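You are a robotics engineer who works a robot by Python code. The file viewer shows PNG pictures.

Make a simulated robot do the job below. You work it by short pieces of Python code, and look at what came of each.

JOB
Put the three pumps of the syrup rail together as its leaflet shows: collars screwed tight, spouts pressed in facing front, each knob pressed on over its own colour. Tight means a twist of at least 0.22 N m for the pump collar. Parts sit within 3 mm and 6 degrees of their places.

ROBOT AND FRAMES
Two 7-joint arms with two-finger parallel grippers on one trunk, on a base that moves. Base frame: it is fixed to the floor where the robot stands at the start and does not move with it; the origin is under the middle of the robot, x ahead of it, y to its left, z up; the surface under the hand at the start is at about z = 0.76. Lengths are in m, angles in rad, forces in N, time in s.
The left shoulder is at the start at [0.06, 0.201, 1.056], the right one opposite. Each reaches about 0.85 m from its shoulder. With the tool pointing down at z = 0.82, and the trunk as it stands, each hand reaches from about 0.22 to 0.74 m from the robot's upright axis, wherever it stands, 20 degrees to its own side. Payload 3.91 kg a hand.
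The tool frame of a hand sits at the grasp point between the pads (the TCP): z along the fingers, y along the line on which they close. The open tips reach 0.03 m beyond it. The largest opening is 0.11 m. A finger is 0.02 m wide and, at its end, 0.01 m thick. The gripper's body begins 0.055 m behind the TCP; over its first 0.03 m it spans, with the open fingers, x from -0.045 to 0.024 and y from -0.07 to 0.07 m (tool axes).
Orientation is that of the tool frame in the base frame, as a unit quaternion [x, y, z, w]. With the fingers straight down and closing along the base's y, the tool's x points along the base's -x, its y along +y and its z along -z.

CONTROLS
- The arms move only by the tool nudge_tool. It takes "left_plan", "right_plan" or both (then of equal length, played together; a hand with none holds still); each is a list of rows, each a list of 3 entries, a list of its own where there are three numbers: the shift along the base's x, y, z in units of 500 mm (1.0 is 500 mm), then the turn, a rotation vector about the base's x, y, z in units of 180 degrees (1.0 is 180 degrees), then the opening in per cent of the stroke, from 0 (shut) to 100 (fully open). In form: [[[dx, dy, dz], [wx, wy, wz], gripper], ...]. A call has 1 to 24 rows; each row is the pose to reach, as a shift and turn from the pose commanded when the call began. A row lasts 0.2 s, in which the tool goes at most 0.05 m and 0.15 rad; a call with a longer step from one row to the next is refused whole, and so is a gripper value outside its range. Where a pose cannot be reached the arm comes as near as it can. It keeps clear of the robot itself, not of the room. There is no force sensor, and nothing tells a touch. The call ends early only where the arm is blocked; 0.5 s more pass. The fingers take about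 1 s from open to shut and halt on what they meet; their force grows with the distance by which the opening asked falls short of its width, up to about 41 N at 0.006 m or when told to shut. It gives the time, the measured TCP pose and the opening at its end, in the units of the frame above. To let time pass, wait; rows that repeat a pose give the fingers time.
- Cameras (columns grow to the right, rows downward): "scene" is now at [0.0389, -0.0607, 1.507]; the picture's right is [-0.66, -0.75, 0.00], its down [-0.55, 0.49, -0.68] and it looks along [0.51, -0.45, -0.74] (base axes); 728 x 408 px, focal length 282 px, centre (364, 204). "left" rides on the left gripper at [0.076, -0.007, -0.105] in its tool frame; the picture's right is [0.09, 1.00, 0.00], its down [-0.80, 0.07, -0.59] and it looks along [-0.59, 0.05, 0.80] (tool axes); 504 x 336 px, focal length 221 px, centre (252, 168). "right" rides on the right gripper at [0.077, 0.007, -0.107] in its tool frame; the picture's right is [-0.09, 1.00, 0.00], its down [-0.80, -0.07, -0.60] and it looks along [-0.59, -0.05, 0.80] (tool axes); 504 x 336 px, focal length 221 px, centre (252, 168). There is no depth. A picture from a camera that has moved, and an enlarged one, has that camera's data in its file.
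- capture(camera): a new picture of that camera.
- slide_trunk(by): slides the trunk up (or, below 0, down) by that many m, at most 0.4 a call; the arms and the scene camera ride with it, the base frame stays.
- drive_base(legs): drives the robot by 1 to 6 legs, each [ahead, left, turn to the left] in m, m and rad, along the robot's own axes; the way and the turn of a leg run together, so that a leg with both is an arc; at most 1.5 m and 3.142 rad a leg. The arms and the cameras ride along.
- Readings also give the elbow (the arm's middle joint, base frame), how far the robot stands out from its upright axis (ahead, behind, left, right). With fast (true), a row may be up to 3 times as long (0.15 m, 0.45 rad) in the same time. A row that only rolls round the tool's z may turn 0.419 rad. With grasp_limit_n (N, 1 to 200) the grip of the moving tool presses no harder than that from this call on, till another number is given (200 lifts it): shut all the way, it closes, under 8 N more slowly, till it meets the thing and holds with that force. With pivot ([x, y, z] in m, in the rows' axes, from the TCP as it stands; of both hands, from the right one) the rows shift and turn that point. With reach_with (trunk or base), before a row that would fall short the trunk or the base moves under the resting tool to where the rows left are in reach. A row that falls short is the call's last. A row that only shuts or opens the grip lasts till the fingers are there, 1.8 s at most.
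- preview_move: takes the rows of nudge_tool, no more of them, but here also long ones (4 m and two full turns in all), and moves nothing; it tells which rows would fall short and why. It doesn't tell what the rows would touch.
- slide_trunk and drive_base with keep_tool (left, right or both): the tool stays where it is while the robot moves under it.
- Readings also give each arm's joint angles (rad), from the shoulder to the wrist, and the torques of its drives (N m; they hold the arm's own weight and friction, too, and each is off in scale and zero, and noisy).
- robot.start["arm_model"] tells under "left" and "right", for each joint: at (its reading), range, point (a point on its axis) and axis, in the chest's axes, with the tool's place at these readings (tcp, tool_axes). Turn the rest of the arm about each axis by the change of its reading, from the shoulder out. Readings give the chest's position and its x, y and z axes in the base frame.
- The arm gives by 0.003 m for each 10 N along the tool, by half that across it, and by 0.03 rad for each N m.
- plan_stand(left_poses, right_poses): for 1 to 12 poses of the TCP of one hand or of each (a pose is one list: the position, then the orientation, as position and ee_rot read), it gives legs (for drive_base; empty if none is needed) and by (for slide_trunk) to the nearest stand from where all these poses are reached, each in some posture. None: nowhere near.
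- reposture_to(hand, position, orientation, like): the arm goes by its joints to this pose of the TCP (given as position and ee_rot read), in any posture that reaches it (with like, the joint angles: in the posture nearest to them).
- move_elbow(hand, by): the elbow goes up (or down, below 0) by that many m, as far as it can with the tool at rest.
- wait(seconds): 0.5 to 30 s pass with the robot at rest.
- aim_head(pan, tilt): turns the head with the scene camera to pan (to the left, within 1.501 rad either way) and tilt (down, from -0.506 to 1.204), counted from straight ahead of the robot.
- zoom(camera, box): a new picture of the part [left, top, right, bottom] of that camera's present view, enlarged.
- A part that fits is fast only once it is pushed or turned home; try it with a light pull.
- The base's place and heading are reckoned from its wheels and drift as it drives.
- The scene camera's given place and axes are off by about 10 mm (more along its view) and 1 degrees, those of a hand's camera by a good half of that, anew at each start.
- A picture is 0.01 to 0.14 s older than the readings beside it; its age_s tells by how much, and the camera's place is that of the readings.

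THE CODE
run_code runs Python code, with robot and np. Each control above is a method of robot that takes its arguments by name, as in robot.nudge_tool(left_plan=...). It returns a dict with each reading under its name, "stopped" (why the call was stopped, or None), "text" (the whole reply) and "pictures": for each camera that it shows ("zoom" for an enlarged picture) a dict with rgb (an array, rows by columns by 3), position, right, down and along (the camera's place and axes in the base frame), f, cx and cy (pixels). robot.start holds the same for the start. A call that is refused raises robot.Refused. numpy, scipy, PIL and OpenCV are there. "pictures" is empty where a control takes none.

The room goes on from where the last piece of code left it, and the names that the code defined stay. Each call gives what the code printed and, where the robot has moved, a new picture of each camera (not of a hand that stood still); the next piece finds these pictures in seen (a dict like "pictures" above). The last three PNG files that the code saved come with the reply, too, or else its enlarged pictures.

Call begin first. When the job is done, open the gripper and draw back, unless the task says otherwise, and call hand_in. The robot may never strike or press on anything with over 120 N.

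Request:
begin()

```text
The code runs in /workdir/runs/start0.
t: 0.0
left_position: [0.3755, -0.0413, 1.1813]
left_ee_rot: [0.001, 1.0, 0.001, 0.0]
left_grip_width: 0.1102
left_joint angles: [-0.852, 0.489, -0.042, 1.307, -0.218, 1.604, 0.834]
left_joint torques: [-3.69, -9.92, 0.62, -5.65, -0.06, -0.01, 0.06]
left_elbow: [0.1606, 0.1919, 1.3747]
right_position: [0.3159, -0.405, 1.1972]
right_ee_rot: [0.0, 1.0, 0.0, -0.001]
right_grip_width: 0.1101
right_joint angles: [0.391, -0.122, 0.098, 1.501, -0.323, 1.653, -0.337]
right_joint torques: [-1.43, -6.44, 2.5, -6.29, 0.02, -0.1, -0.11]
right_elbow: [0.0212, -0.3031, 1.3773]
trunk travel left (down, up): [-0.5, 0.09]
robot x, y, heading: [0.0, 0.0022, 0.002]
stands out: [0.428, 0.287, 0.298, 0.476]
chest position: [0.001, -0.0009, 1.0556]
chest axes: [[1.0, 0.0, -0.0011], [0.0, 1.0, 0.0009], [0.0011, -0.0009, 1.0]]
head pan, tilt: [-0.723, 0.826]
at 0 s; pictures: scene, right, left
```

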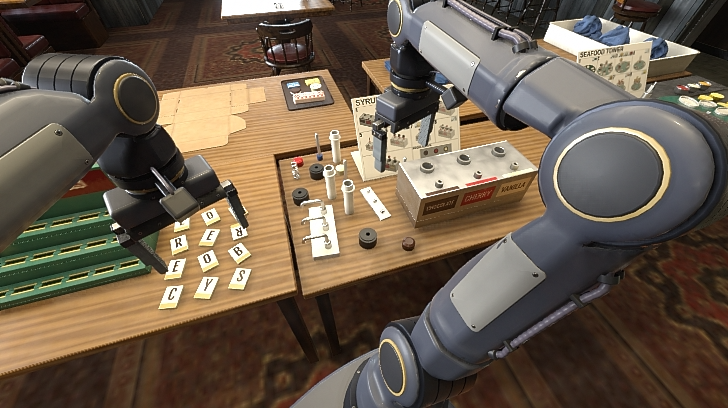

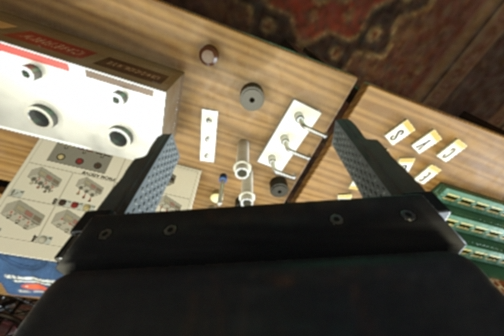

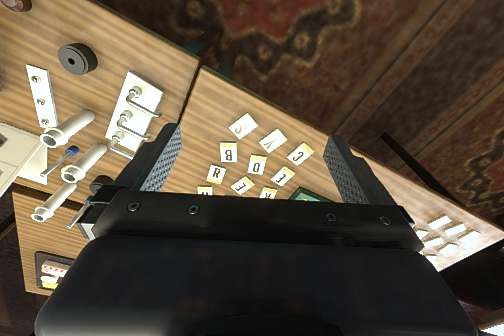

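```python
print(robot.start.keys())
print(robot.start['arm_model'])
from PIL import Image
def Z(cam,box,name=None):
    r=robot.zoom(camera=cam,box=box)
    p=r['pictures']['zoom']
    if name: Image.fromarray(p['rgb']).save(name)
    return p
p1=Z('scene',[270,110,420,270],'a.png')
p2=Z('scene',[340,85,480,185],'b.png')
p3=Z('scene',[385,130,545,235],'c.png')
print(p1['rgb'].shape,{k:v for k,v in p1.items() if k!='rgb'})
```

```text
dict_keys(['stopped', 'text', 't', 'left_position', 'left_ee_rot', 'left_grip_width', 'left_joint angles', 'left_joint torques', 'left_elbow', 'right_position', 'right_ee_rot', 'right_grip_width', 'right_joint angles', 'right_joint torques', 'right_elbow', 'trunk travel left (down, up)', 'robot x, y, heading', 'stands out', 'chest position', 'chest axes', 'head pan, tilt', 'pictures', 'arm_model'])
{'left': {'at': [-0.85172, 0.48887, -0.04171, 1.3076, -0.21869, 1.60308, 0.83374], 'range': [[-2.25147, 2.25147], [-1.46608, 2.05949], [-2.56563, 2.56563], [0.03491, 2.6529], [-2.86234, 2.86234], [-2.00713, 2.00713], [-3.00197, 3.00197]], 'point': [[0.059, 0.1471, -0.151], [0.0588, 0.2024, 0.0001], [0.0901, 0.1995, 0.0965], [0.163, 0.1928, 0.3215], [0.2301, 0.119, 0.3249], [0.3726, -0.0381, 0.3321], [0.3726, -0.0381, 0.2621]], 'axis': [[-0.0011, 0.3438, 0.9391], [0.7527, 0.6185, -0.2256], [-0.3082, 0.0283, -0.9509], [0.7278, 0.6507, -0.2166], [-0.6717, 0.7401, -0.0338], [0.7405, 0.6721, 0.0003], [-0.0012, 0.001, 1.0]], 'slides': [False, False, False, False, False, False, False], 'tcp': [0.3728, -0.0383, 0.1271], 'tool_axes': [[-1.0, 0.0, -0.0012], [0.0, 1.0, -0.001], [0.0012, -0.001, -1.0]]}, 'right': {'at': [0.39026, -0.1227, 0.09774, 1.50098, -0.32341, 1.65352, -0.3372], 'range': [[-2.25147, 2.25147], [-1.46608, 2.05949], [-2.56563, 2.56563], [0.03491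, 2.6529], [-2.86234, 2.86234], [-2.00713, 2.00713], [-3.00197, 3.00197]], 'point': [[0.059, -0.1454, -0.1508], [0.0588, -0.2004, 0.0005], [0.0472, -0.2304, 0.0966], [0.0202, -0.3004, 0.321], [0.1141, -0.3333, 0.3294], [0.3136, -0.4033, 0.3472], [0.3137, -0.4033, 0.2772]], 'axis': [[0.0011, 0.342, -0.9397], [0.3801, 0.869, 0.3167], [-0.1142, -0.2957, 0.9484], [0.2886, 0.9036, 0.3165], [0.9403, -0.3298, 0.084], [0.331, 0.9436, -0.0003], [0.0012, -0.0007, -1.0]], 'slides': [False, False, False, False, False, False, False], 'tcp': [0.3138, -0.4034, 0.1422], 'tool_axes': [[-1.0, 0.0001, -0.0012], [0.0001, 1.0, -0.0007], [0.0012, -0.0007, -1.0]]}}
(408, 728, 3) {'position': array([ 0.0389, -0.0607,  1.507 ]), 'right': array([-0.6614, -0.75  ,  0.    ]), 'down': array([-0.5518,  0.4865, -0.6774]), 'along': array([ 0.508 , -0.448 , -0.7357]), 'f': 720.1, 'cx': 412.4, 'cy': 239.7, 'age_s': 0.039}
at 0 s; pictures: a.png, b.png, c.png
```

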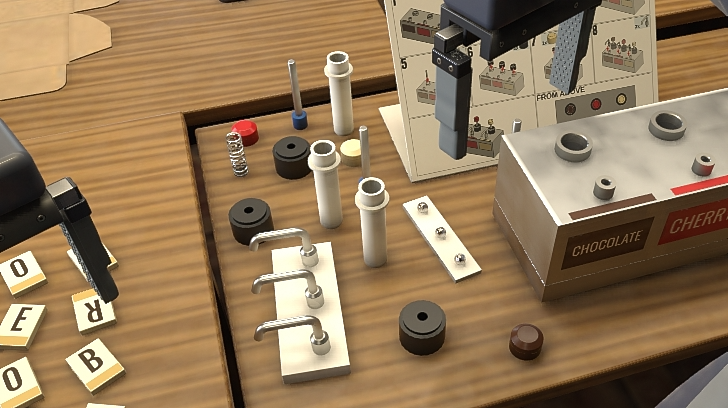

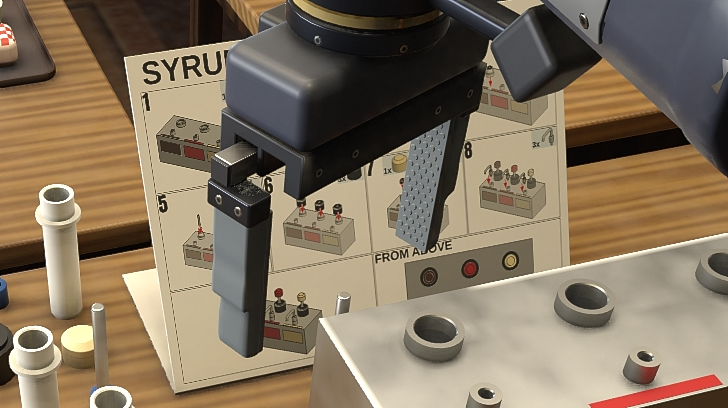

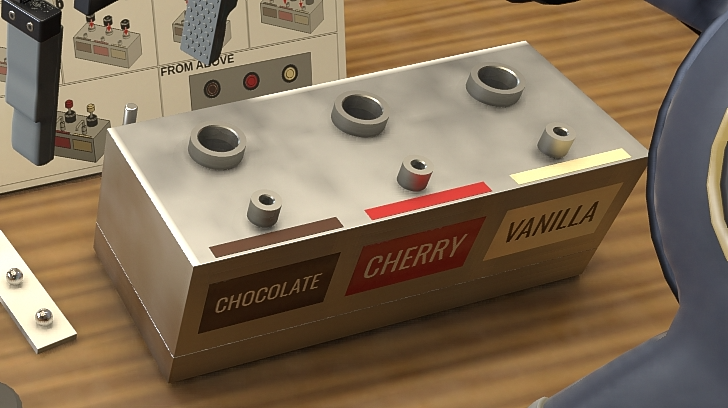

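```python
import numpy as np, cv2
from scipy.spatial.transform import Rotation as R
np.set_printoptions(precision=4,suppress=True)
def ray(p,u,v):
    d=np.array(p['along'])+np.array(p['right'])*(u-p['cx'])/p['f']+np.array(p['down'])*(v-p['cy'])/p['f']
    return np.array(p['position']),d/np.linalg.norm(d)
def onz(p,u,v,z):
    o,d=ray(p,u,v); return o+d*(z-o[2])/d[2]
def proj(p,X):
    d=np.array(X)-np.array(p['position']); z=d@np.array(p['along'])
    return np.array([p['cx']+p['f']*(d@np.array(p['right']))/z,p['cy']+p['f']*(d@np.array(p['down']))/z])
def tri(obs):
    A=np.zeros((3,3));b=np.zeros(3);rs=[]
    for p,u,v in obs:
        o,d=ray(p,u,v);M=np.eye(3)-np.outer(d,d);A+=M;b+=M@o;rs.append((o,M))
    X=np.linalg.solve(A,b)
    return X,[float(np.round(np.linalg.norm(M@(X-o))*1000,1)) for o,M in rs]
S=robot.start['pictures']
print(S.keys())
for n,(u,v) in dict(tableedge1=(303,296),tableedge2=(480,250),tablefar=(275,154),collar=(368,245),knob=(408,247),railFL=(416,225),railFR=(520,201),leaf=(364,181)).items():
    print(n,onz(S['scene'],u,v,0.76))
print(tri([(S['scene'],368,234),(S['right'],252,96),(S['left'],72,59)]))
print(tri([(S['scene'],408,240),(S['right'],208,54)]))
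print(tri([(S['scene'],426,166),(S['right'],120,135)]))
print(robot.start['text'])
```

```text
dict_keys(['scene', 'right', 'left'])
tableedge1 [ 0.4069 -0.1603  0.76  ]
tableedge2 [ 0.1682 -0.6583  0.76  ]
tablefar [ 1.0266 -0.4219  0.76  ]
collar [ 0.4137 -0.4082  0.76  ]
knob [ 0.3247 -0.4977  0.76  ]
railFL [ 0.3669 -0.5833  0.76  ]
railFR [ 0.1912 -0.9502  0.76  ]
leaf [ 0.6458 -0.596   0.76  ]
(array([ 0.4188, -0.4132,  0.7909]), [10.6, 9.1, 6.7])
(array([ 0.3164, -0.4896,  0.8113]), [6.6, 6.6])
(array([ 0.4069, -0.6421,  0.957 ]), [5.7, 5.7])
t: 0.0
left_position: [0.3755, -0.0413, 1.1813]
left_ee_rot: [0.001, 1.0, 0.001, 0.0]
left_grip_width: 0.1102
left_joint angles: [-0.852, 0.489, -0.042, 1.307, -0.218, 1.604, 0.834]
left_joint torques: [-3.69, -9.92, 0.62, -5.65, -0.06, -0.01, 0.06]
left_elbow: [0.1606, 0.1919, 1.3747]
right_position: [0.3159, -0.405, 1.1972]
right_ee_rot: [0.0, 1.0, 0.0, -0.001]
right_grip_width: 0.1101
right_joint angles: [0.391, -0.122, 0.098, 1.501, -0.323, 1.653, -0.337]
right_joint torques: [-1.43, -6.44, 2.5, -6.29, 0.02, -0.1, -0.11]
right_elbow: [0.0212, -0.3031, 1.3773]
trunk travel left (down, up): [-0.5, 0.09]
robot x, y, heading: [0.0, 0.0022, 0.002]
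stands out: [0.428, 0.287, 0.298, 0.476]
chest position: [0.001, -0.0009, 1.0556]
chest axes: [[1.0, 0.0, -0.0011], [0.0, 1.0, 0.0009], [0.0011, -0.0009, 1.0]]
head pan, tilt: [-0.723, 0.826]
at 0 s; pictures: none, as the robot has not moved
```

```python
last=dict(robot.start)
def upd(r):
    for k,v in r.items():
        if k!='pictures': last[k]=v
    if r.get('stopped'): print('STOPPED:',r['stopped'])
    return r
def pose(h): return np.array(last[h+'_position']),R.from_quat(last[h+'_ee_rot'])
grip={'left':100,'right':100}
def rel(h,d=(0,0,0),w=(0,0,0),g=None,step=0.04,astep=0.13,hold=0,**kw):
    d=np.array(d,float);w=np.array(w,float)
    if g is not None: grip[h]=g
    n=max(1,int(np.ceil(max(np.linalg.norm(d)/step,np.linalg.norm(w)/astep)-1e-9)))
    k=int(np.ceil((n+hold)/24)); 
    m=int(np.ceil(n/k))
    for j in range(k):
        rows=[[list(d/k*(i+1)/m/0.5),list(w/k*(i+1)/m/np.pi),grip[h]] for i in range(m)]
        if j==k-1: rows+= [rows[-1]]*min(hold,24-m)
        r=upd(robot.nudge_tool(**{h+'_plan':rows},**kw))
        if r['stopped']: break
    return r
r=rel('right',(-0.05,0.17,0.0))
print(r['text'])
p=Z('scene',[345,85,470,185],'b.png')
```

```text
t: 1.5
left_position: [0.3753, -0.0409, 1.1812]
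left_ee_rot: [0.001, 1.0, 0.001, 0.0]
left_grip_width: 0.1102
left_joint angles: [-0.852, 0.49, -0.042, 1.307, -0.218, 1.604, 0.834]
left_joint torques: [-3.78, -10.36, 0.68, -5.46, -0.07, -0.08, 0.05]
left_elbow: [0.1659, 0.1888, 1.3751]
right_position: [0.2638, -0.2364, 1.198]
right_ee_rot: [0.001, 1.0, -0.001, -0.001]
right_grip_width: 0.1101
right_joint angles: [0.223, -0.312, 0.443, 1.805, -0.215, 1.689, 0.178]
right_joint torques: [-0.41, -2.51, 1.46, -6.71, 0.1, -0.11, -0.12]
right_elbow: [-0.0425, -0.2913, 1.3655]
right joints allow a turn about the tool's z of: [3.142, -3.316]
trunk travel left (down, up): [-0.5, 0.09]
robot x, y, heading: [0.0, 0.0022, 0.002]
stands out: [0.428, 0.287, 0.298, 0.354]
chest position: [0.0008, -0.0006, 1.0556]
chest axes: [[1.0, 0.0, -0.0009], [0.0, 1.0, 0.0006], [0.0009, -0.0006, 1.0]]
head pan, tilt: [-0.723, 0.826]
at 2 s; pictures: scene, right, b.png
```

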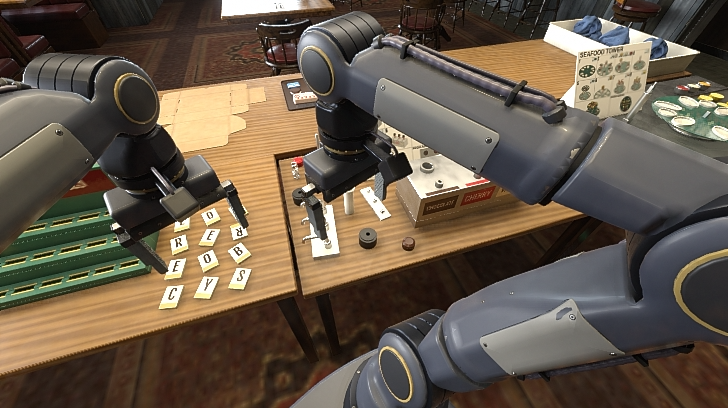

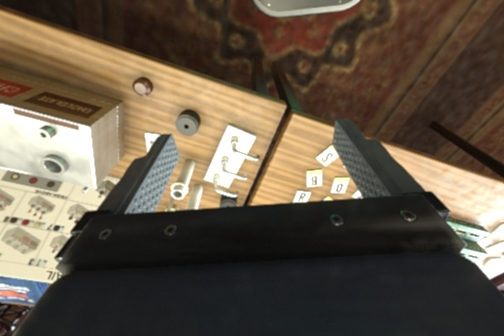

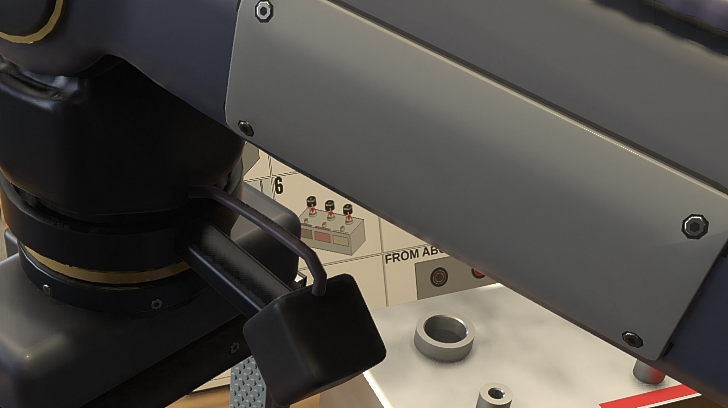

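```python
r=rel('right',(0.02,-0.10,0.0))
r=upd(robot.aim_head(pan=-1.5,tilt=1.1))
```

```text
at 5 s; pictures: scene, right
```

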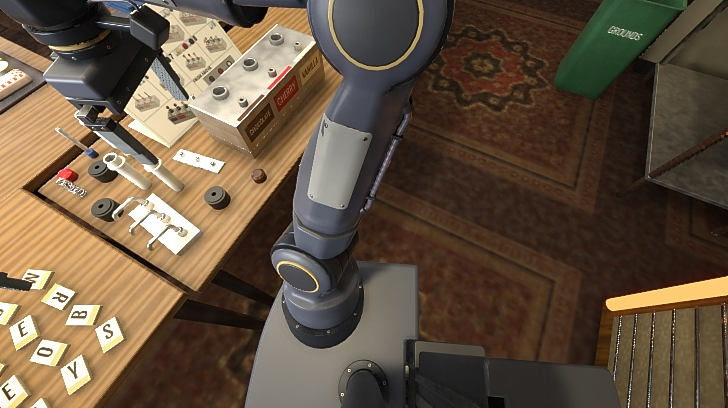

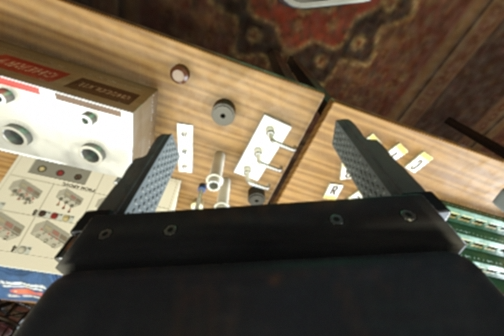

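```python
p=seen['scene']
for z in (0,0.45,0.8,0.9): print(z,onz(p,608,303,z),onz(p,728,283,z),onz(p,598,365,z))
print(onz(p,560,85,0),onz(p,620,190,0))
print(p['position'])
r=upd(robot.aim_head(pan=1.5,tilt=1.1))
```

```text
0 [-1.2298 -0.358   0.    ] [-1.8805 -0.5038  0.    ] [-1.098  -0.0776  0.    ]
0.45 [-0.8643 -0.271   0.45  ] [-1.3177 -0.3727  0.45  ] [-0.7724 -0.0756  0.45  ]
0.8 [-0.5799 -0.2034  0.8   ] [-0.8801 -0.2707  0.8   ] [-0.5191 -0.074   0.8   ]
0.9 [-0.4987 -0.1841  0.9   ] [-0.755  -0.2415  0.9   ] [-0.4468 -0.0736  0.9   ]
[-1.367  -1.9318  0.    ] [-1.5101 -1.0317  0.    ]
[-0.0235 -0.071   1.485 ]
at 8 s; pictures: scene
```

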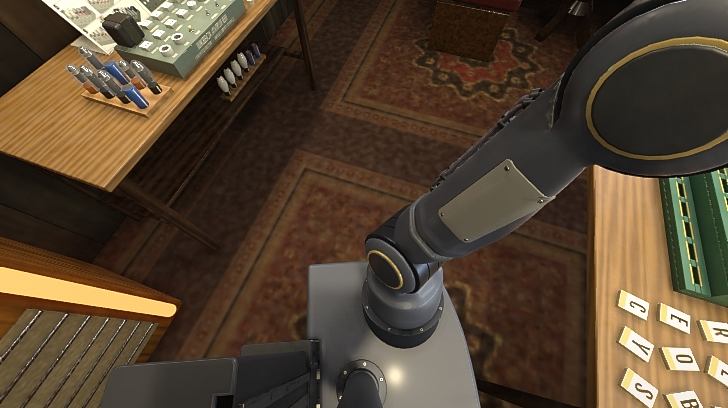

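```python
pL=seen['scene']
r=upd(robot.aim_head(pan=-1.5,tilt=1.1))
pa=robot.capture(camera='scene')['pictures']['scene']
upd(robot.slide_trunk(by=0.085))
pb=robot.capture(camera='scene')['pictures']['scene']
Image.fromarray(pa['rgb']).save('a.png')
print(pa['position'],pb['position'])
```

```text
[-0.0235 -0.071   1.4851] [-0.0234 -0.0711  1.57  ]
at 12 s; pictures: scene, right, left, a.png
```

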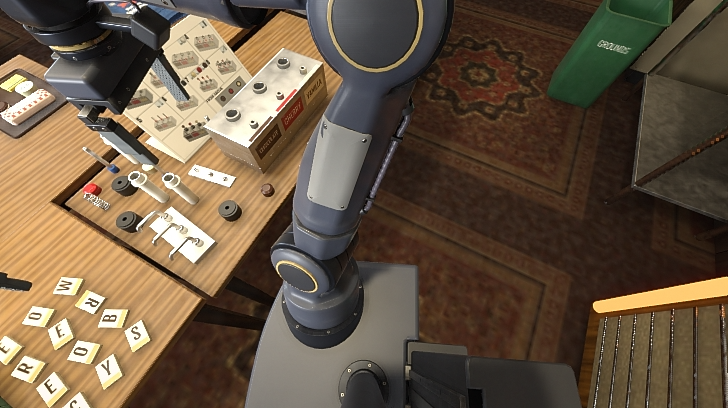

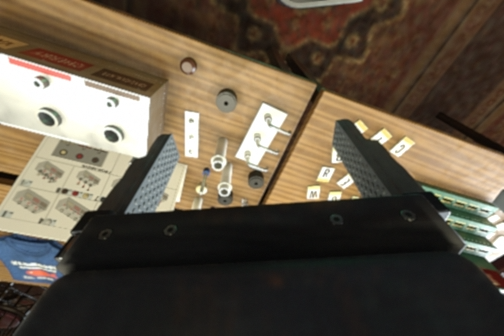

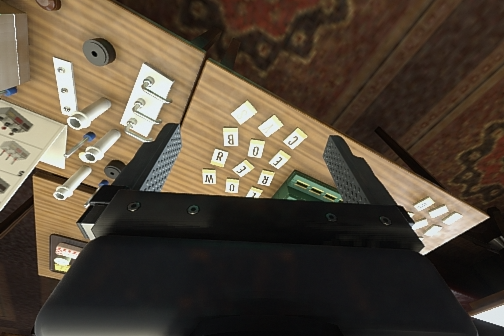

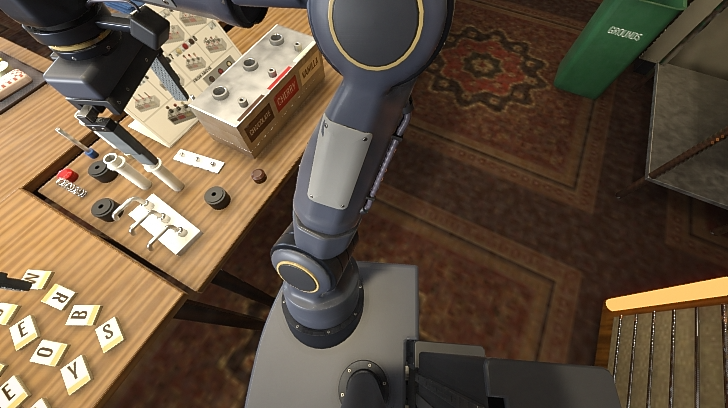

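```python
print(tri([(pa,606,302),(pb,593,305)]))
print(tri([(pa,198,292),(pb,213,297),(S['scene'],303,296)]))
print(tri([(pa,24,191),(pb,52,202),(S['scene'],275,154)]))
print(tri([(pa,259,174),(pb,267,188),(S['scene'],408,241)]))
print(tri([(pa,221,91),(pb,232,114),(S['scene'],426,166)]))
print(tri([(pa,276,38),(pb,283,62),(S['scene'],498,149)]))
print(onz(pa,198,292,.76),onz(pa,300,140,.76))
print(onz(pL,588,400,.76),onz(pL,593,170,.76))
```

```text
(array([-1.1272, -0.3386,  0.1173]), [1.2, 1.2])
(array([ 0.4677, -0.1793,  0.6342]), [1.8, 2.3, 2.5])
(array([ 1.049 , -0.428 ,  0.7337]), [6.1, 3.6, 8.3])
(array([ 0.3794, -0.5792,  0.6552]), [3.2, 3.7, 3.2])
(array([ 0.4708, -0.7402,  0.863 ]), [5.8, 3.7, 5.1])
(array([ 0.3474, -0.9939,  0.8778]), [2.3, 4.9, 5.3])
[ 0.3962 -0.1645  0.76  ] [ 0.2272 -0.6574  0.76  ]
[ 0.444  -0.0635  0.76  ] [0.7121 0.5038 0.76  ]
at 12 s; pictures: none, as the robot has not moved
```

```python
r=upd(robot.aim_head(pan=0,tilt=0.85))
r=upd(robot.drive_base(legs=[[0,0,-0.44],[0.0,-0.36,0]]))
print(r['text'])
```

```text
t: 18.0
left_position: [0.1579, -0.5342, 1.2672]
left_ee_rot: [0.225, 0.974, 0.0, -0.002]
left_grip_width: 0.1102
left_joint angles: [-0.848, 0.487, -0.04, 1.307, -0.22, 1.606, 0.833]
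left_joint torques: [-4.42, -9.16, 1.03, -5.87, -0.06, 0.05, 0.08]
left_elbow: [0.0693, -0.2356, 1.4607]
right_position: [-0.0521, -0.7586, 1.2829]
right_ee_rot: [0.225, 0.974, 0.001, -0.001]
right_grip_width: 0.1101
right_joint angles: [0.316, -0.264, 0.218, 1.686, -0.293, 1.672, -0.14]
right_joint torques: [-0.19, -3.4, 1.86, -6.6, -0.07, -0.13, -0.13]
right_elbow: [-0.3088, -0.5832, 1.4587]
trunk travel left (down, up): [-0.585, 0.005]
robot x, y, heading: [-0.1642, -0.3366, -0.448]
stands out: [0.429, 0.287, 0.299, 0.401]
chest position: [-0.1612, -0.3359, 1.1392]
chest axes: [[0.8986, -0.4388, -0.001], [0.4388, 0.8986, 0.0001], [0.0008, -0.0005, 1.0]]
head pan, tilt: [-0.002, 0.848]
at 18 s; pictures: scene, right, left
```

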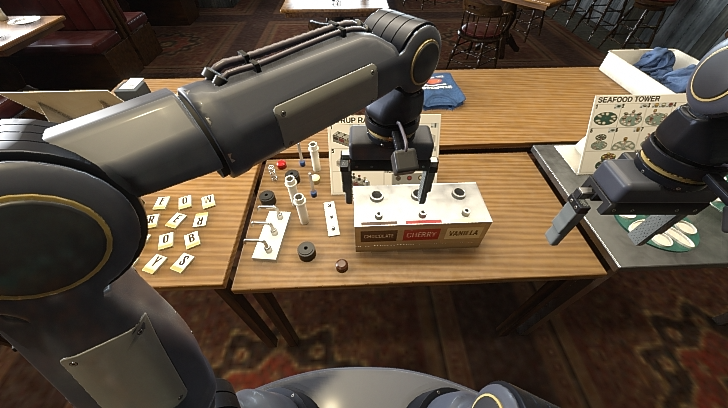

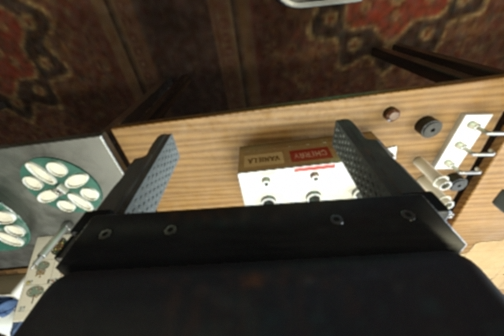

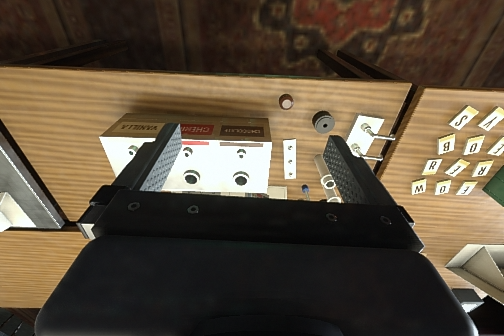

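```python
HD=-0.448; RW=R.from_euler('z',HD); OW=np.array([-0.1642,-0.3366,0])
def toW(p): return RW.inv().apply(np.array(p)-OW)
def toB(p): return RW.apply(np.array(p))+OW
def PW(p):
    q=dict(p); q['position']=toW(p['position'])
    for k in ('right','down','along'): q[k]=RW.inv().apply(np.array(p[k]))
    return q
def poseW(h):
    p,r=pose(h); return toW(p),RW.inv()*r
def relW(h,d=(0,0,0),w=(0,0,0),**kw): return rel(h,RW.apply(np.array(d,float)),RW.apply(np.array(w,float)),**kw)
def ZW(cam,box,name=None): return PW(Z(cam,box,name))
def CAP(cam,name=None):
    p=robot.capture(camera=cam)['pictures'][cam]
    if name: Image.fromarray(p['rgb']).save(name)
    return PW(p)
r=relW('left',(0,0.36,0))
print(poseW('left')[0],poseW('right')[0])
p=ZW('scene',[325,108,447,195],'a.png')
p=ZW('scene',[325,110,390,160],'b.png')
p=ZW('scene',[380,110,445,160],'c.png')
```

```text
[0.3735 0.3199 1.2677] [ 0.2833 -0.3315  1.2822]
at 21 s; pictures: scene, left, a.png, b.png, c.png
```

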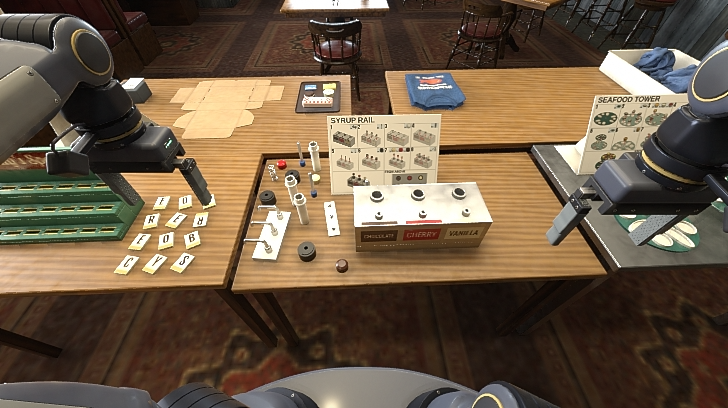

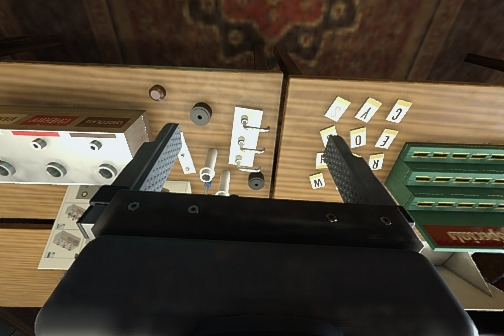

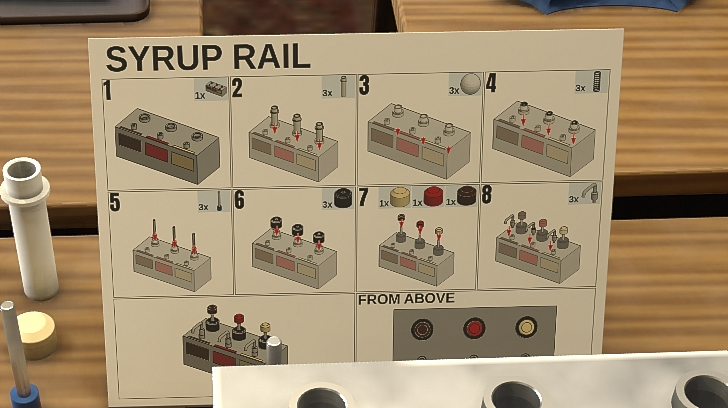

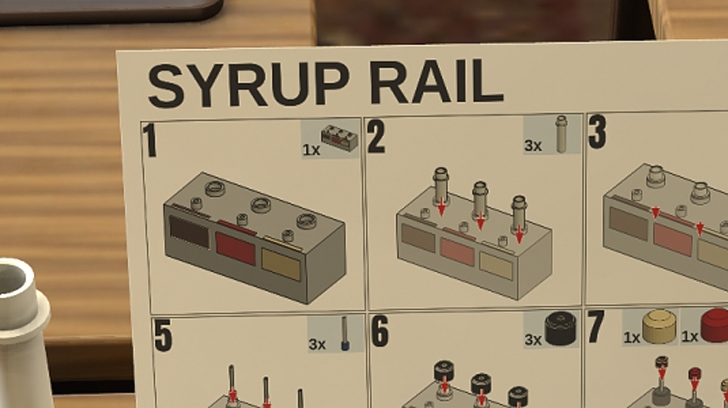

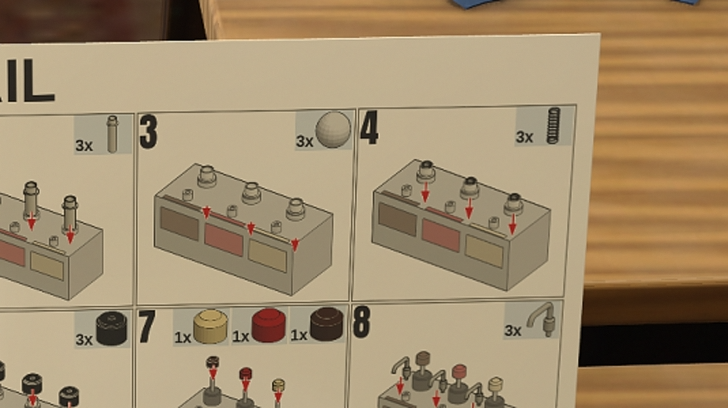

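```python
p=ZW('scene',[325,145,390,195],'a.png')
p=ZW('scene',[378,140,445,190],'b.png')
p=ZW('scene',[235,135,365,215],'c.png')
```

```text
at 21 s; pictures: a.png, b.png, c.png
```

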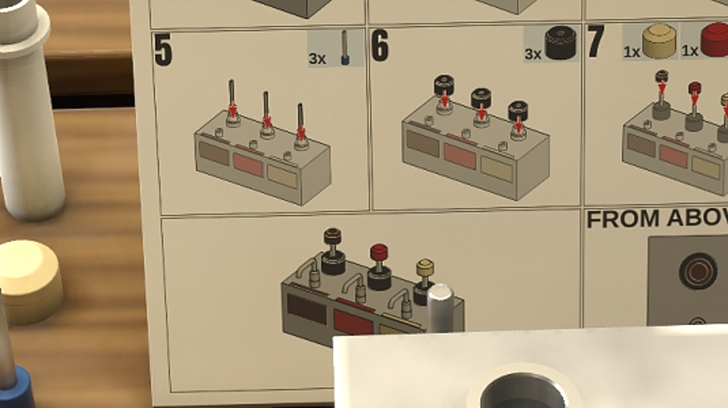

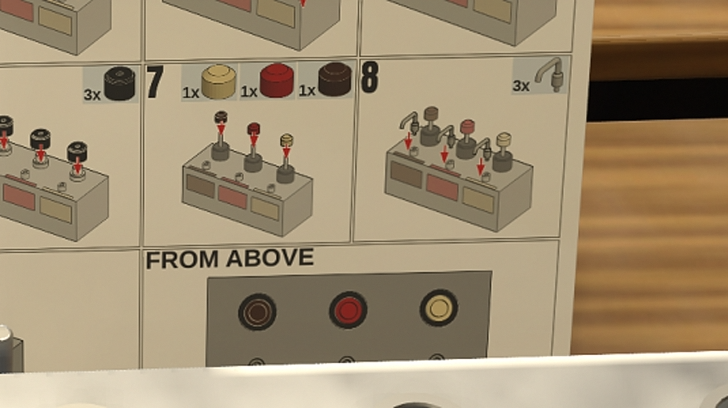

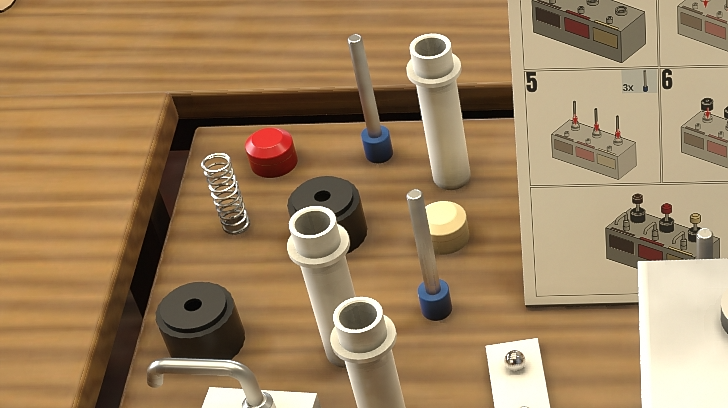

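```python
p=ZW('scene',[235,195,365,285],'a.png')
p=ZW('scene',[340,145,560,285],'b.png')
p=ZW('left',[130,70,290,200],'c.png')
```

```text
at 21 s; pictures: a.png, b.png, c.png
```

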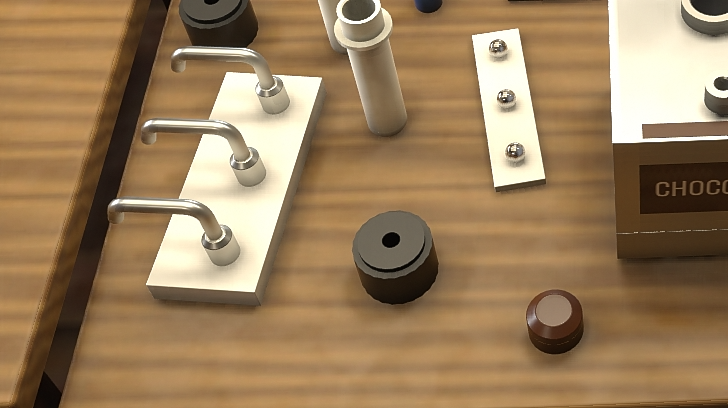

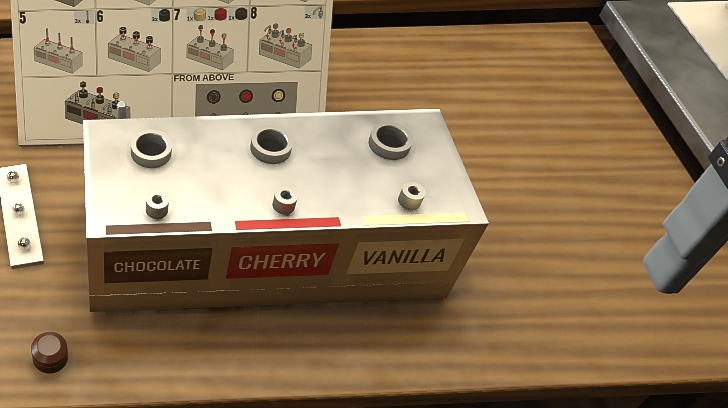

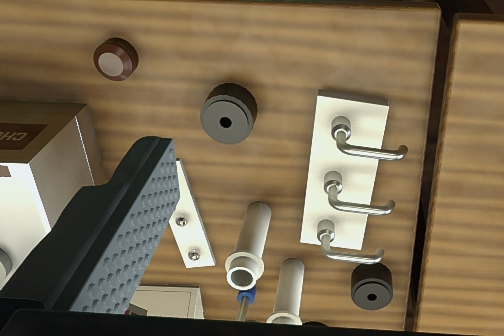

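```python
import time
sc=CAP('scene'); lf=CAP('left'); rt=CAP('right')
def t(n,*obs): print(n,*tri(obs))
t('knob',(sc,342,263.5),(lf,156,92.5),(rt,393,112))
t('collar',(sc,305.5,248),(lf,200,115),(rt,431,125))
t('tray corner',(sc,252,258),(lf,263,111))
t('tray corner',(sc,277,261.5),(lf,235,107))
t('rail top FL',(sc,354.5,225),(lf,125,131))
t('choc socket',(sc,377,195.5),(lf,57,170))
t('leaf top L',(sc,326,114),(PW(S['scene']),352,97))
t('table corner',(sc,232,292),(lf,282,72))
print(sc['position'])
```

```text
knob [0.5106 0.0685 0.7685] [11.7, 0.8, 12.1]
collar [0.5594 0.1883 0.7823] [13.8, 1.0, 14.3]
tray corner [0.5343 0.3617 0.7857] [2.2, 2.2]
tray corner [0.5347 0.2841 0.7659] [0.2, 0.2]
rail top FL [0.5724 0.028  0.8989] [8.2, 8.2]
choc socket [ 0.5819 -0.0381  1.0331] [1.5, 1.5]
leaf top L [0.9562 0.1279 1.0499] [1.7, 1.7]
table corner [0.4318 0.4019 0.7632] [0.3, 0.3]
[0.0602 0.0012 1.5899]
at 21 s; pictures: none, as the robot has not moved
```

```python
r=upd(robot.drive_base(legs=[[0.14,-0.07,0]]))
print(r['text'])
x,y,h=last['robot x, y, heading']
HD=h; RW=R.from_euler('z',HD); OW=np.array([x,y,0])
r=upd(robot.aim_head(pan=0.1,tilt=0.95))
print(poseW('left')[0],poseW('right')[0],poseW('left')[1].as_matrix())
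```

```text
t: 22.4
left_position: [0.4095, -0.3327, 1.2675]
left_ee_rot: [0.224, 0.975, 0.001, -0.001]
left_grip_width: 0.1102
left_joint angles: [-0.349, -0.005, -0.339, 1.527, -0.353, 1.621, -0.007]
left_joint torques: [-2.57, -3.92, 1.41, -5.65, -0.13, 0.05, 0.05]
left_elbow: [0.1273, -0.1965, 1.4561]
right_position: [0.0486, -0.8812, 1.2829]
right_ee_rot: [0.223, 0.975, 0.002, -0.001]
right_grip_width: 0.1101
right_joint angles: [0.316, -0.264, 0.216, 1.686, -0.293, 1.672, -0.141]
right_joint torques: [-0.4, -3.99, 2.21, -6.47, -0.02, -0.01, -0.13]
right_elbow: [-0.2112, -0.709, 1.4579]
trunk travel left (down, up): [-0.585, 0.005]
robot x, y, heading: [-0.0604, -0.4591, -0.455]
stands out: [0.417, 0.287, 0.39, 0.401]
chest position: [-0.0637, -0.4605, 1.1411]
chest axes: [[0.8999, -0.4361, -0.0013], [0.4361, 0.8999, 0.0002], [0.0011, -0.0007, 1.0]]
head pan, tilt: [-0.002, 0.848]
[0.3646 0.3185 1.2684] [ 0.2824 -0.3304  1.281 ] [[-1.     -0.0034 -0.0019]
 [-0.0033  1.     -0.0005]
 [ 0.0019 -0.0004 -1.    ]]
at 23 s; pictures: scene, right, left
```

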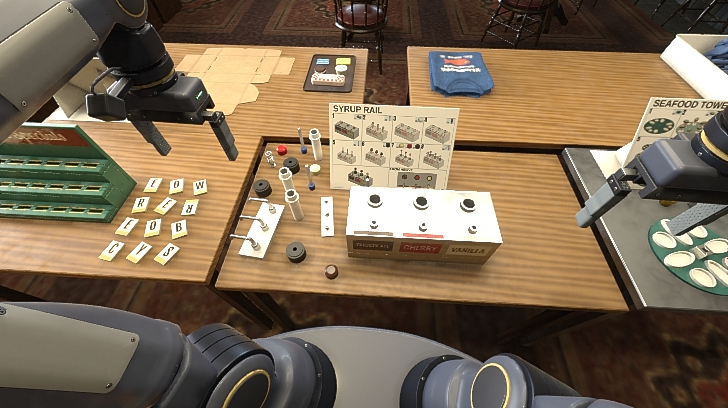

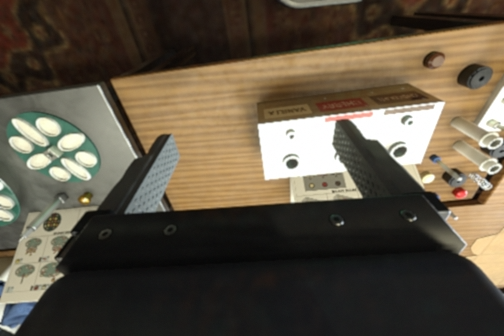

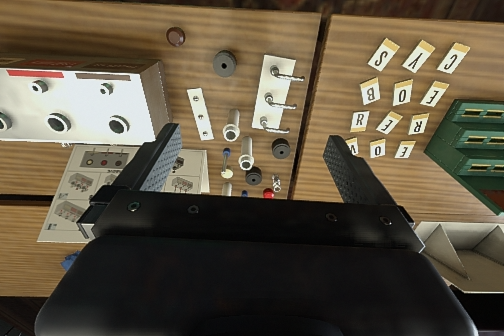

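```python
R0=R.from_quat([0,1,0,0])
def ori(yaw=0,pitch=0,roll=0):
    # yaw about world z (deg); pitch>0 tips the fingers toward +x of the yawed frame; roll>0 tips the fingers toward +y
    return R.from_euler('z',yaw,degrees=True)*R.from_euler('y',-pitch,degrees=True)*R.from_euler('x',roll,degrees=True)*R0
def go(h,p=None,r=None,g=None,fix=0,**kw):
    p0,r0=poseW(h)
    p=p0 if p is None else np.array(p,float); r=r0 if r is None else r
    res=relW(h,p-p0,(r*r0.inv()).as_rotvec(),g=g,**kw)
    for i in range(fix):
        if res['stopped']: break
        p0,r0=poseW(h)
        if np.linalg.norm(p-p0)<0.0004 and (r*r0.inv()).magnitude()<0.004: break
        res=relW(h,p-p0,(r*r0.inv()).as_rotvec())
    p0,r0=poseW(h)
    e=np.linalg.norm(p-p0);a=(r*r0.inv()).magnitude()
    if e>0.004 or a>0.03: print('OFF',h,p0-p,a)
    return res
def hires(cam,s=2,box=None):
    W,H=(728,408) if cam=='scene' else (504,336)
    if box is None: box=[0,0,W,H]
    tw,th=W/s,H/s
    nx=int(np.ceil((box[2]-box[0])/tw-1e-6)); ny=int(np.ceil((box[3]-box[1])/th-1e-6))
    x0=min(box[0],W-nx*tw); y0=min(box[1],H-ny*th)
    img=np.zeros((ny*H,nx*W,3),np.uint8)
    for j in range(ny):
        for i in range(nx):
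            r=robot.zoom(camera=cam,box=[x0+i*tw,y0+j*th,x0+(i+1)*tw,y0+(j+1)*th])
            p=r['pictures']['zoom']
            if i==0 and j==0: q=PW(p)
            else:
                if abs(p['cx']+i*W-q['cx'])>0.6 or abs(p['cy']+j*H-q['cy'])>0.6 or abs(p['f']-q['f'])>0.3: print('tile mismatch',p['f'],p['cx']+i*W,p['cy']+j*H,q['f'],q['cx'],q['cy'])
            img[j*H:(j+1)*H,i*W:(i+1)*W]=p['rgb']
    q['rgb']=img; q['cam']=cam
    if cam!='scene': q['tp'],q['tr']=poseW(cam)
    return q
def save(p,name): Image.fromarray(p['rgb'] if isinstance(p,dict) else p).save(name)
upd(robot.slide_trunk(by=-0.08))
cal=[]
go('left',[0.60,0.22,1.17],ori())
t0=time.time(); q=hires('left',2); print(time.time()-t0,q['f'],q['cx'],q['cy']); cal.append(q); save(q,'a.png')
go('left',[0.68,-0.08,1.17],ori())
q=hires('left',2); cal.append(q); save(q,'b.png')
print(last['text'])
```

```text
1.7463717460632324 442.5 504.0 336.0
OFF left [-0.0604  0.2194  0.0016] 0.006006535084400794
t: 28.5
left_position: [0.5574, -0.6062, 1.1716]
left_ee_rot: [0.223, 0.975, 0.001, 0.001]
left_grip_width: 0.1102
left_joint angles: [-0.302, 1.087, -0.262, 0.094, -0.129, 2.03, 0.117]
left_joint torques: [-6.67, -18.3, -0.33, -4.9, -0.01, -0.09, 0.0]
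left_elbow: [0.3209, -0.4573, 1.2403]
left hand out of reach, approached as far as the arm can: row 3 (row 3: joint 6 at its end (1 is at the shoulder); short by 0.035 m and 0.0 rad)
right_position: [0.0472, -0.8801, 1.2019]
right_ee_rot: [0.224, 0.975, 0.002, 0.0]
right_grip_width: 0.1101
right_joint angles: [0.319, -0.267, 0.22, 1.686, -0.291, 1.674, -0.143]
right_joint torques: [-0.65, -3.28, 2.38, -6.65, -0.03, -0.1, -0.07]
right_elbow: [-0.211, -0.7051, 1.3745]
left joints allow a turn about the tool's z of: [3.142, -2.793]
trunk travel left (down, up): [-0.505, 0.085]
robot x, y, heading: [-0.0605, -0.459, -0.453]
stands out: [0.671, 0.287, 0.29, 0.402]
chest position: [-0.0635, -0.4592, 1.0597]
chest axes: [[0.9, -0.436, -0.0016], [0.436, 0.9, 0.0004], [0.0013, -0.001, 1.0]]
head pan, tilt: [0.098, 0.948]
at 29 s; pictures: scene, right, left, a.png, b.png
```

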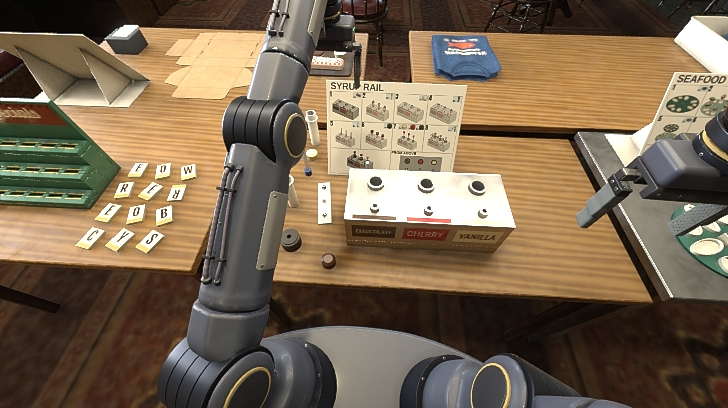

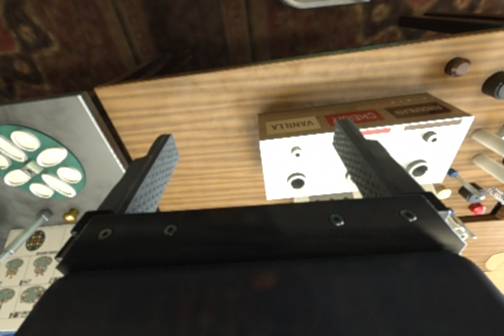

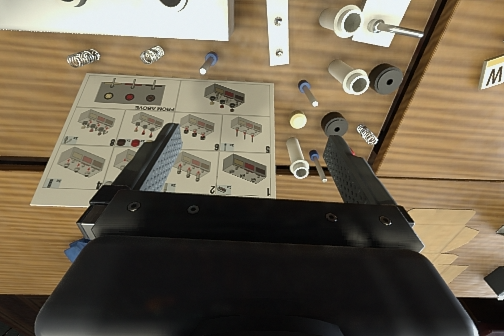

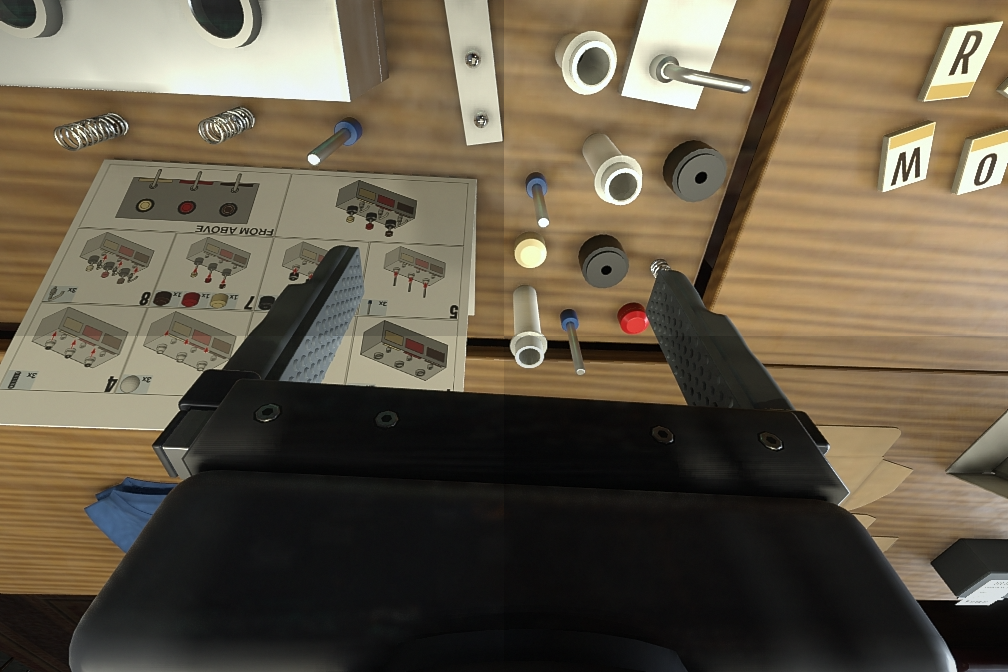

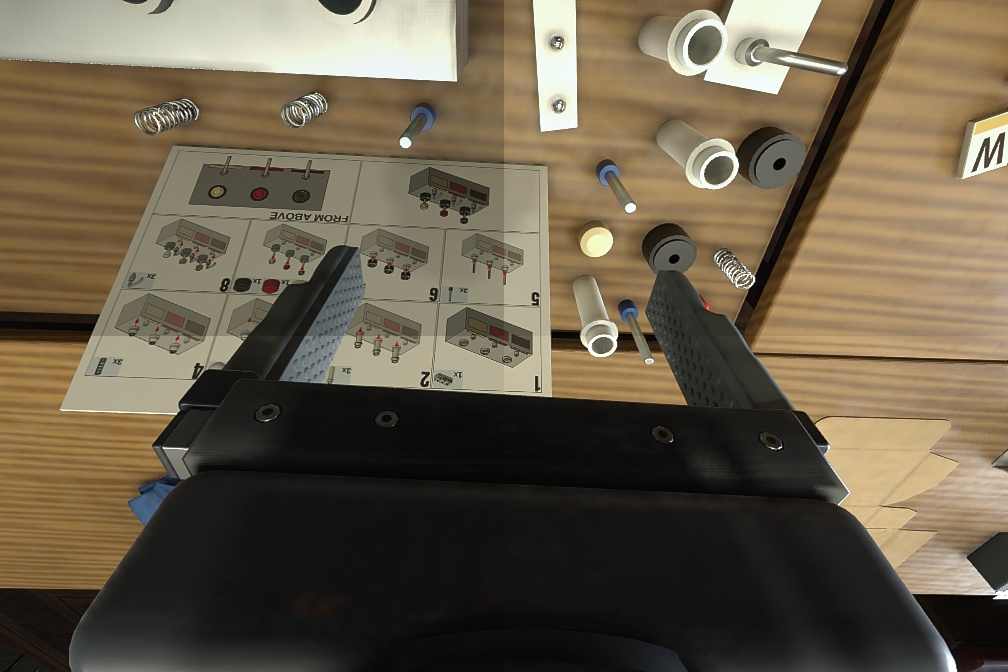

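```python
def upd(r):
    for k,v in r.items():
        if k!='pictures': last[k]=v
    if r.get('stopped'): print('STOPPED:',r['stopped'])
    for l in r['text'].split('\n'):
        if 'short' in l or 'block' in l or 'reach' in l: print('!!',l)
    return r
print(last.keys())
go('left',[0.52,0.14,1.17],ori())
upd(robot.slide_trunk(by=0.06))
views=[([0.50,0.0,1.15],ori(0)),([0.45,-0.12,1.15],ori(-30)),([0.40,0.05,1.12],ori(-40,15)),([0.36,0.25,1.08],ori(0,10)),([0.46,0.22,1.10],ori(45,0)),([0.52,0.30,1.10],ori(-50,0))]
for p_,r_ in views:
    go('left',p_,r_)
    cal.append(hires('left',2))
def sheet(L,name,cols=2,sc=0.5,crop=None):
    ims=[cv2.resize((q['rgb'] if isinstance(q,dict) else q)[:crop],None,fx=sc,fy=sc,interpolation=cv2.INTER_AREA) for q in L]
    while len(ims)%cols: ims.append(np.zeros_like(ims[0]))
    save(np.vstack([np.hstack(ims[i:i+cols]) for i in range(0,len(ims),cols)]),name)
sheet(cal[2:],'a.png',2,0.75,420)
```

```text
dict_keys(['stopped', 'text', 't', 'left_position', 'left_ee_rot', 'left_grip_width', 'left_joint angles', 'left_joint torques', 'left_elbow', 'right_position', 'right_ee_rot', 'right_grip_width', 'right_joint angles', 'right_joint torques', 'right_elbow', 'trunk travel left (down, up)', 'robot x, y, heading', 'stands out', 'chest position', 'chest axes', 'head pan, tilt', 'pictures', 'arm_model', "right joints allow a turn about the tool's z of", "left joints allow a turn about the tool's z of", 'left hand out of reach, approached as far as the arm can'])
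at 44 s; pictures: scene, right, left, a.png
```

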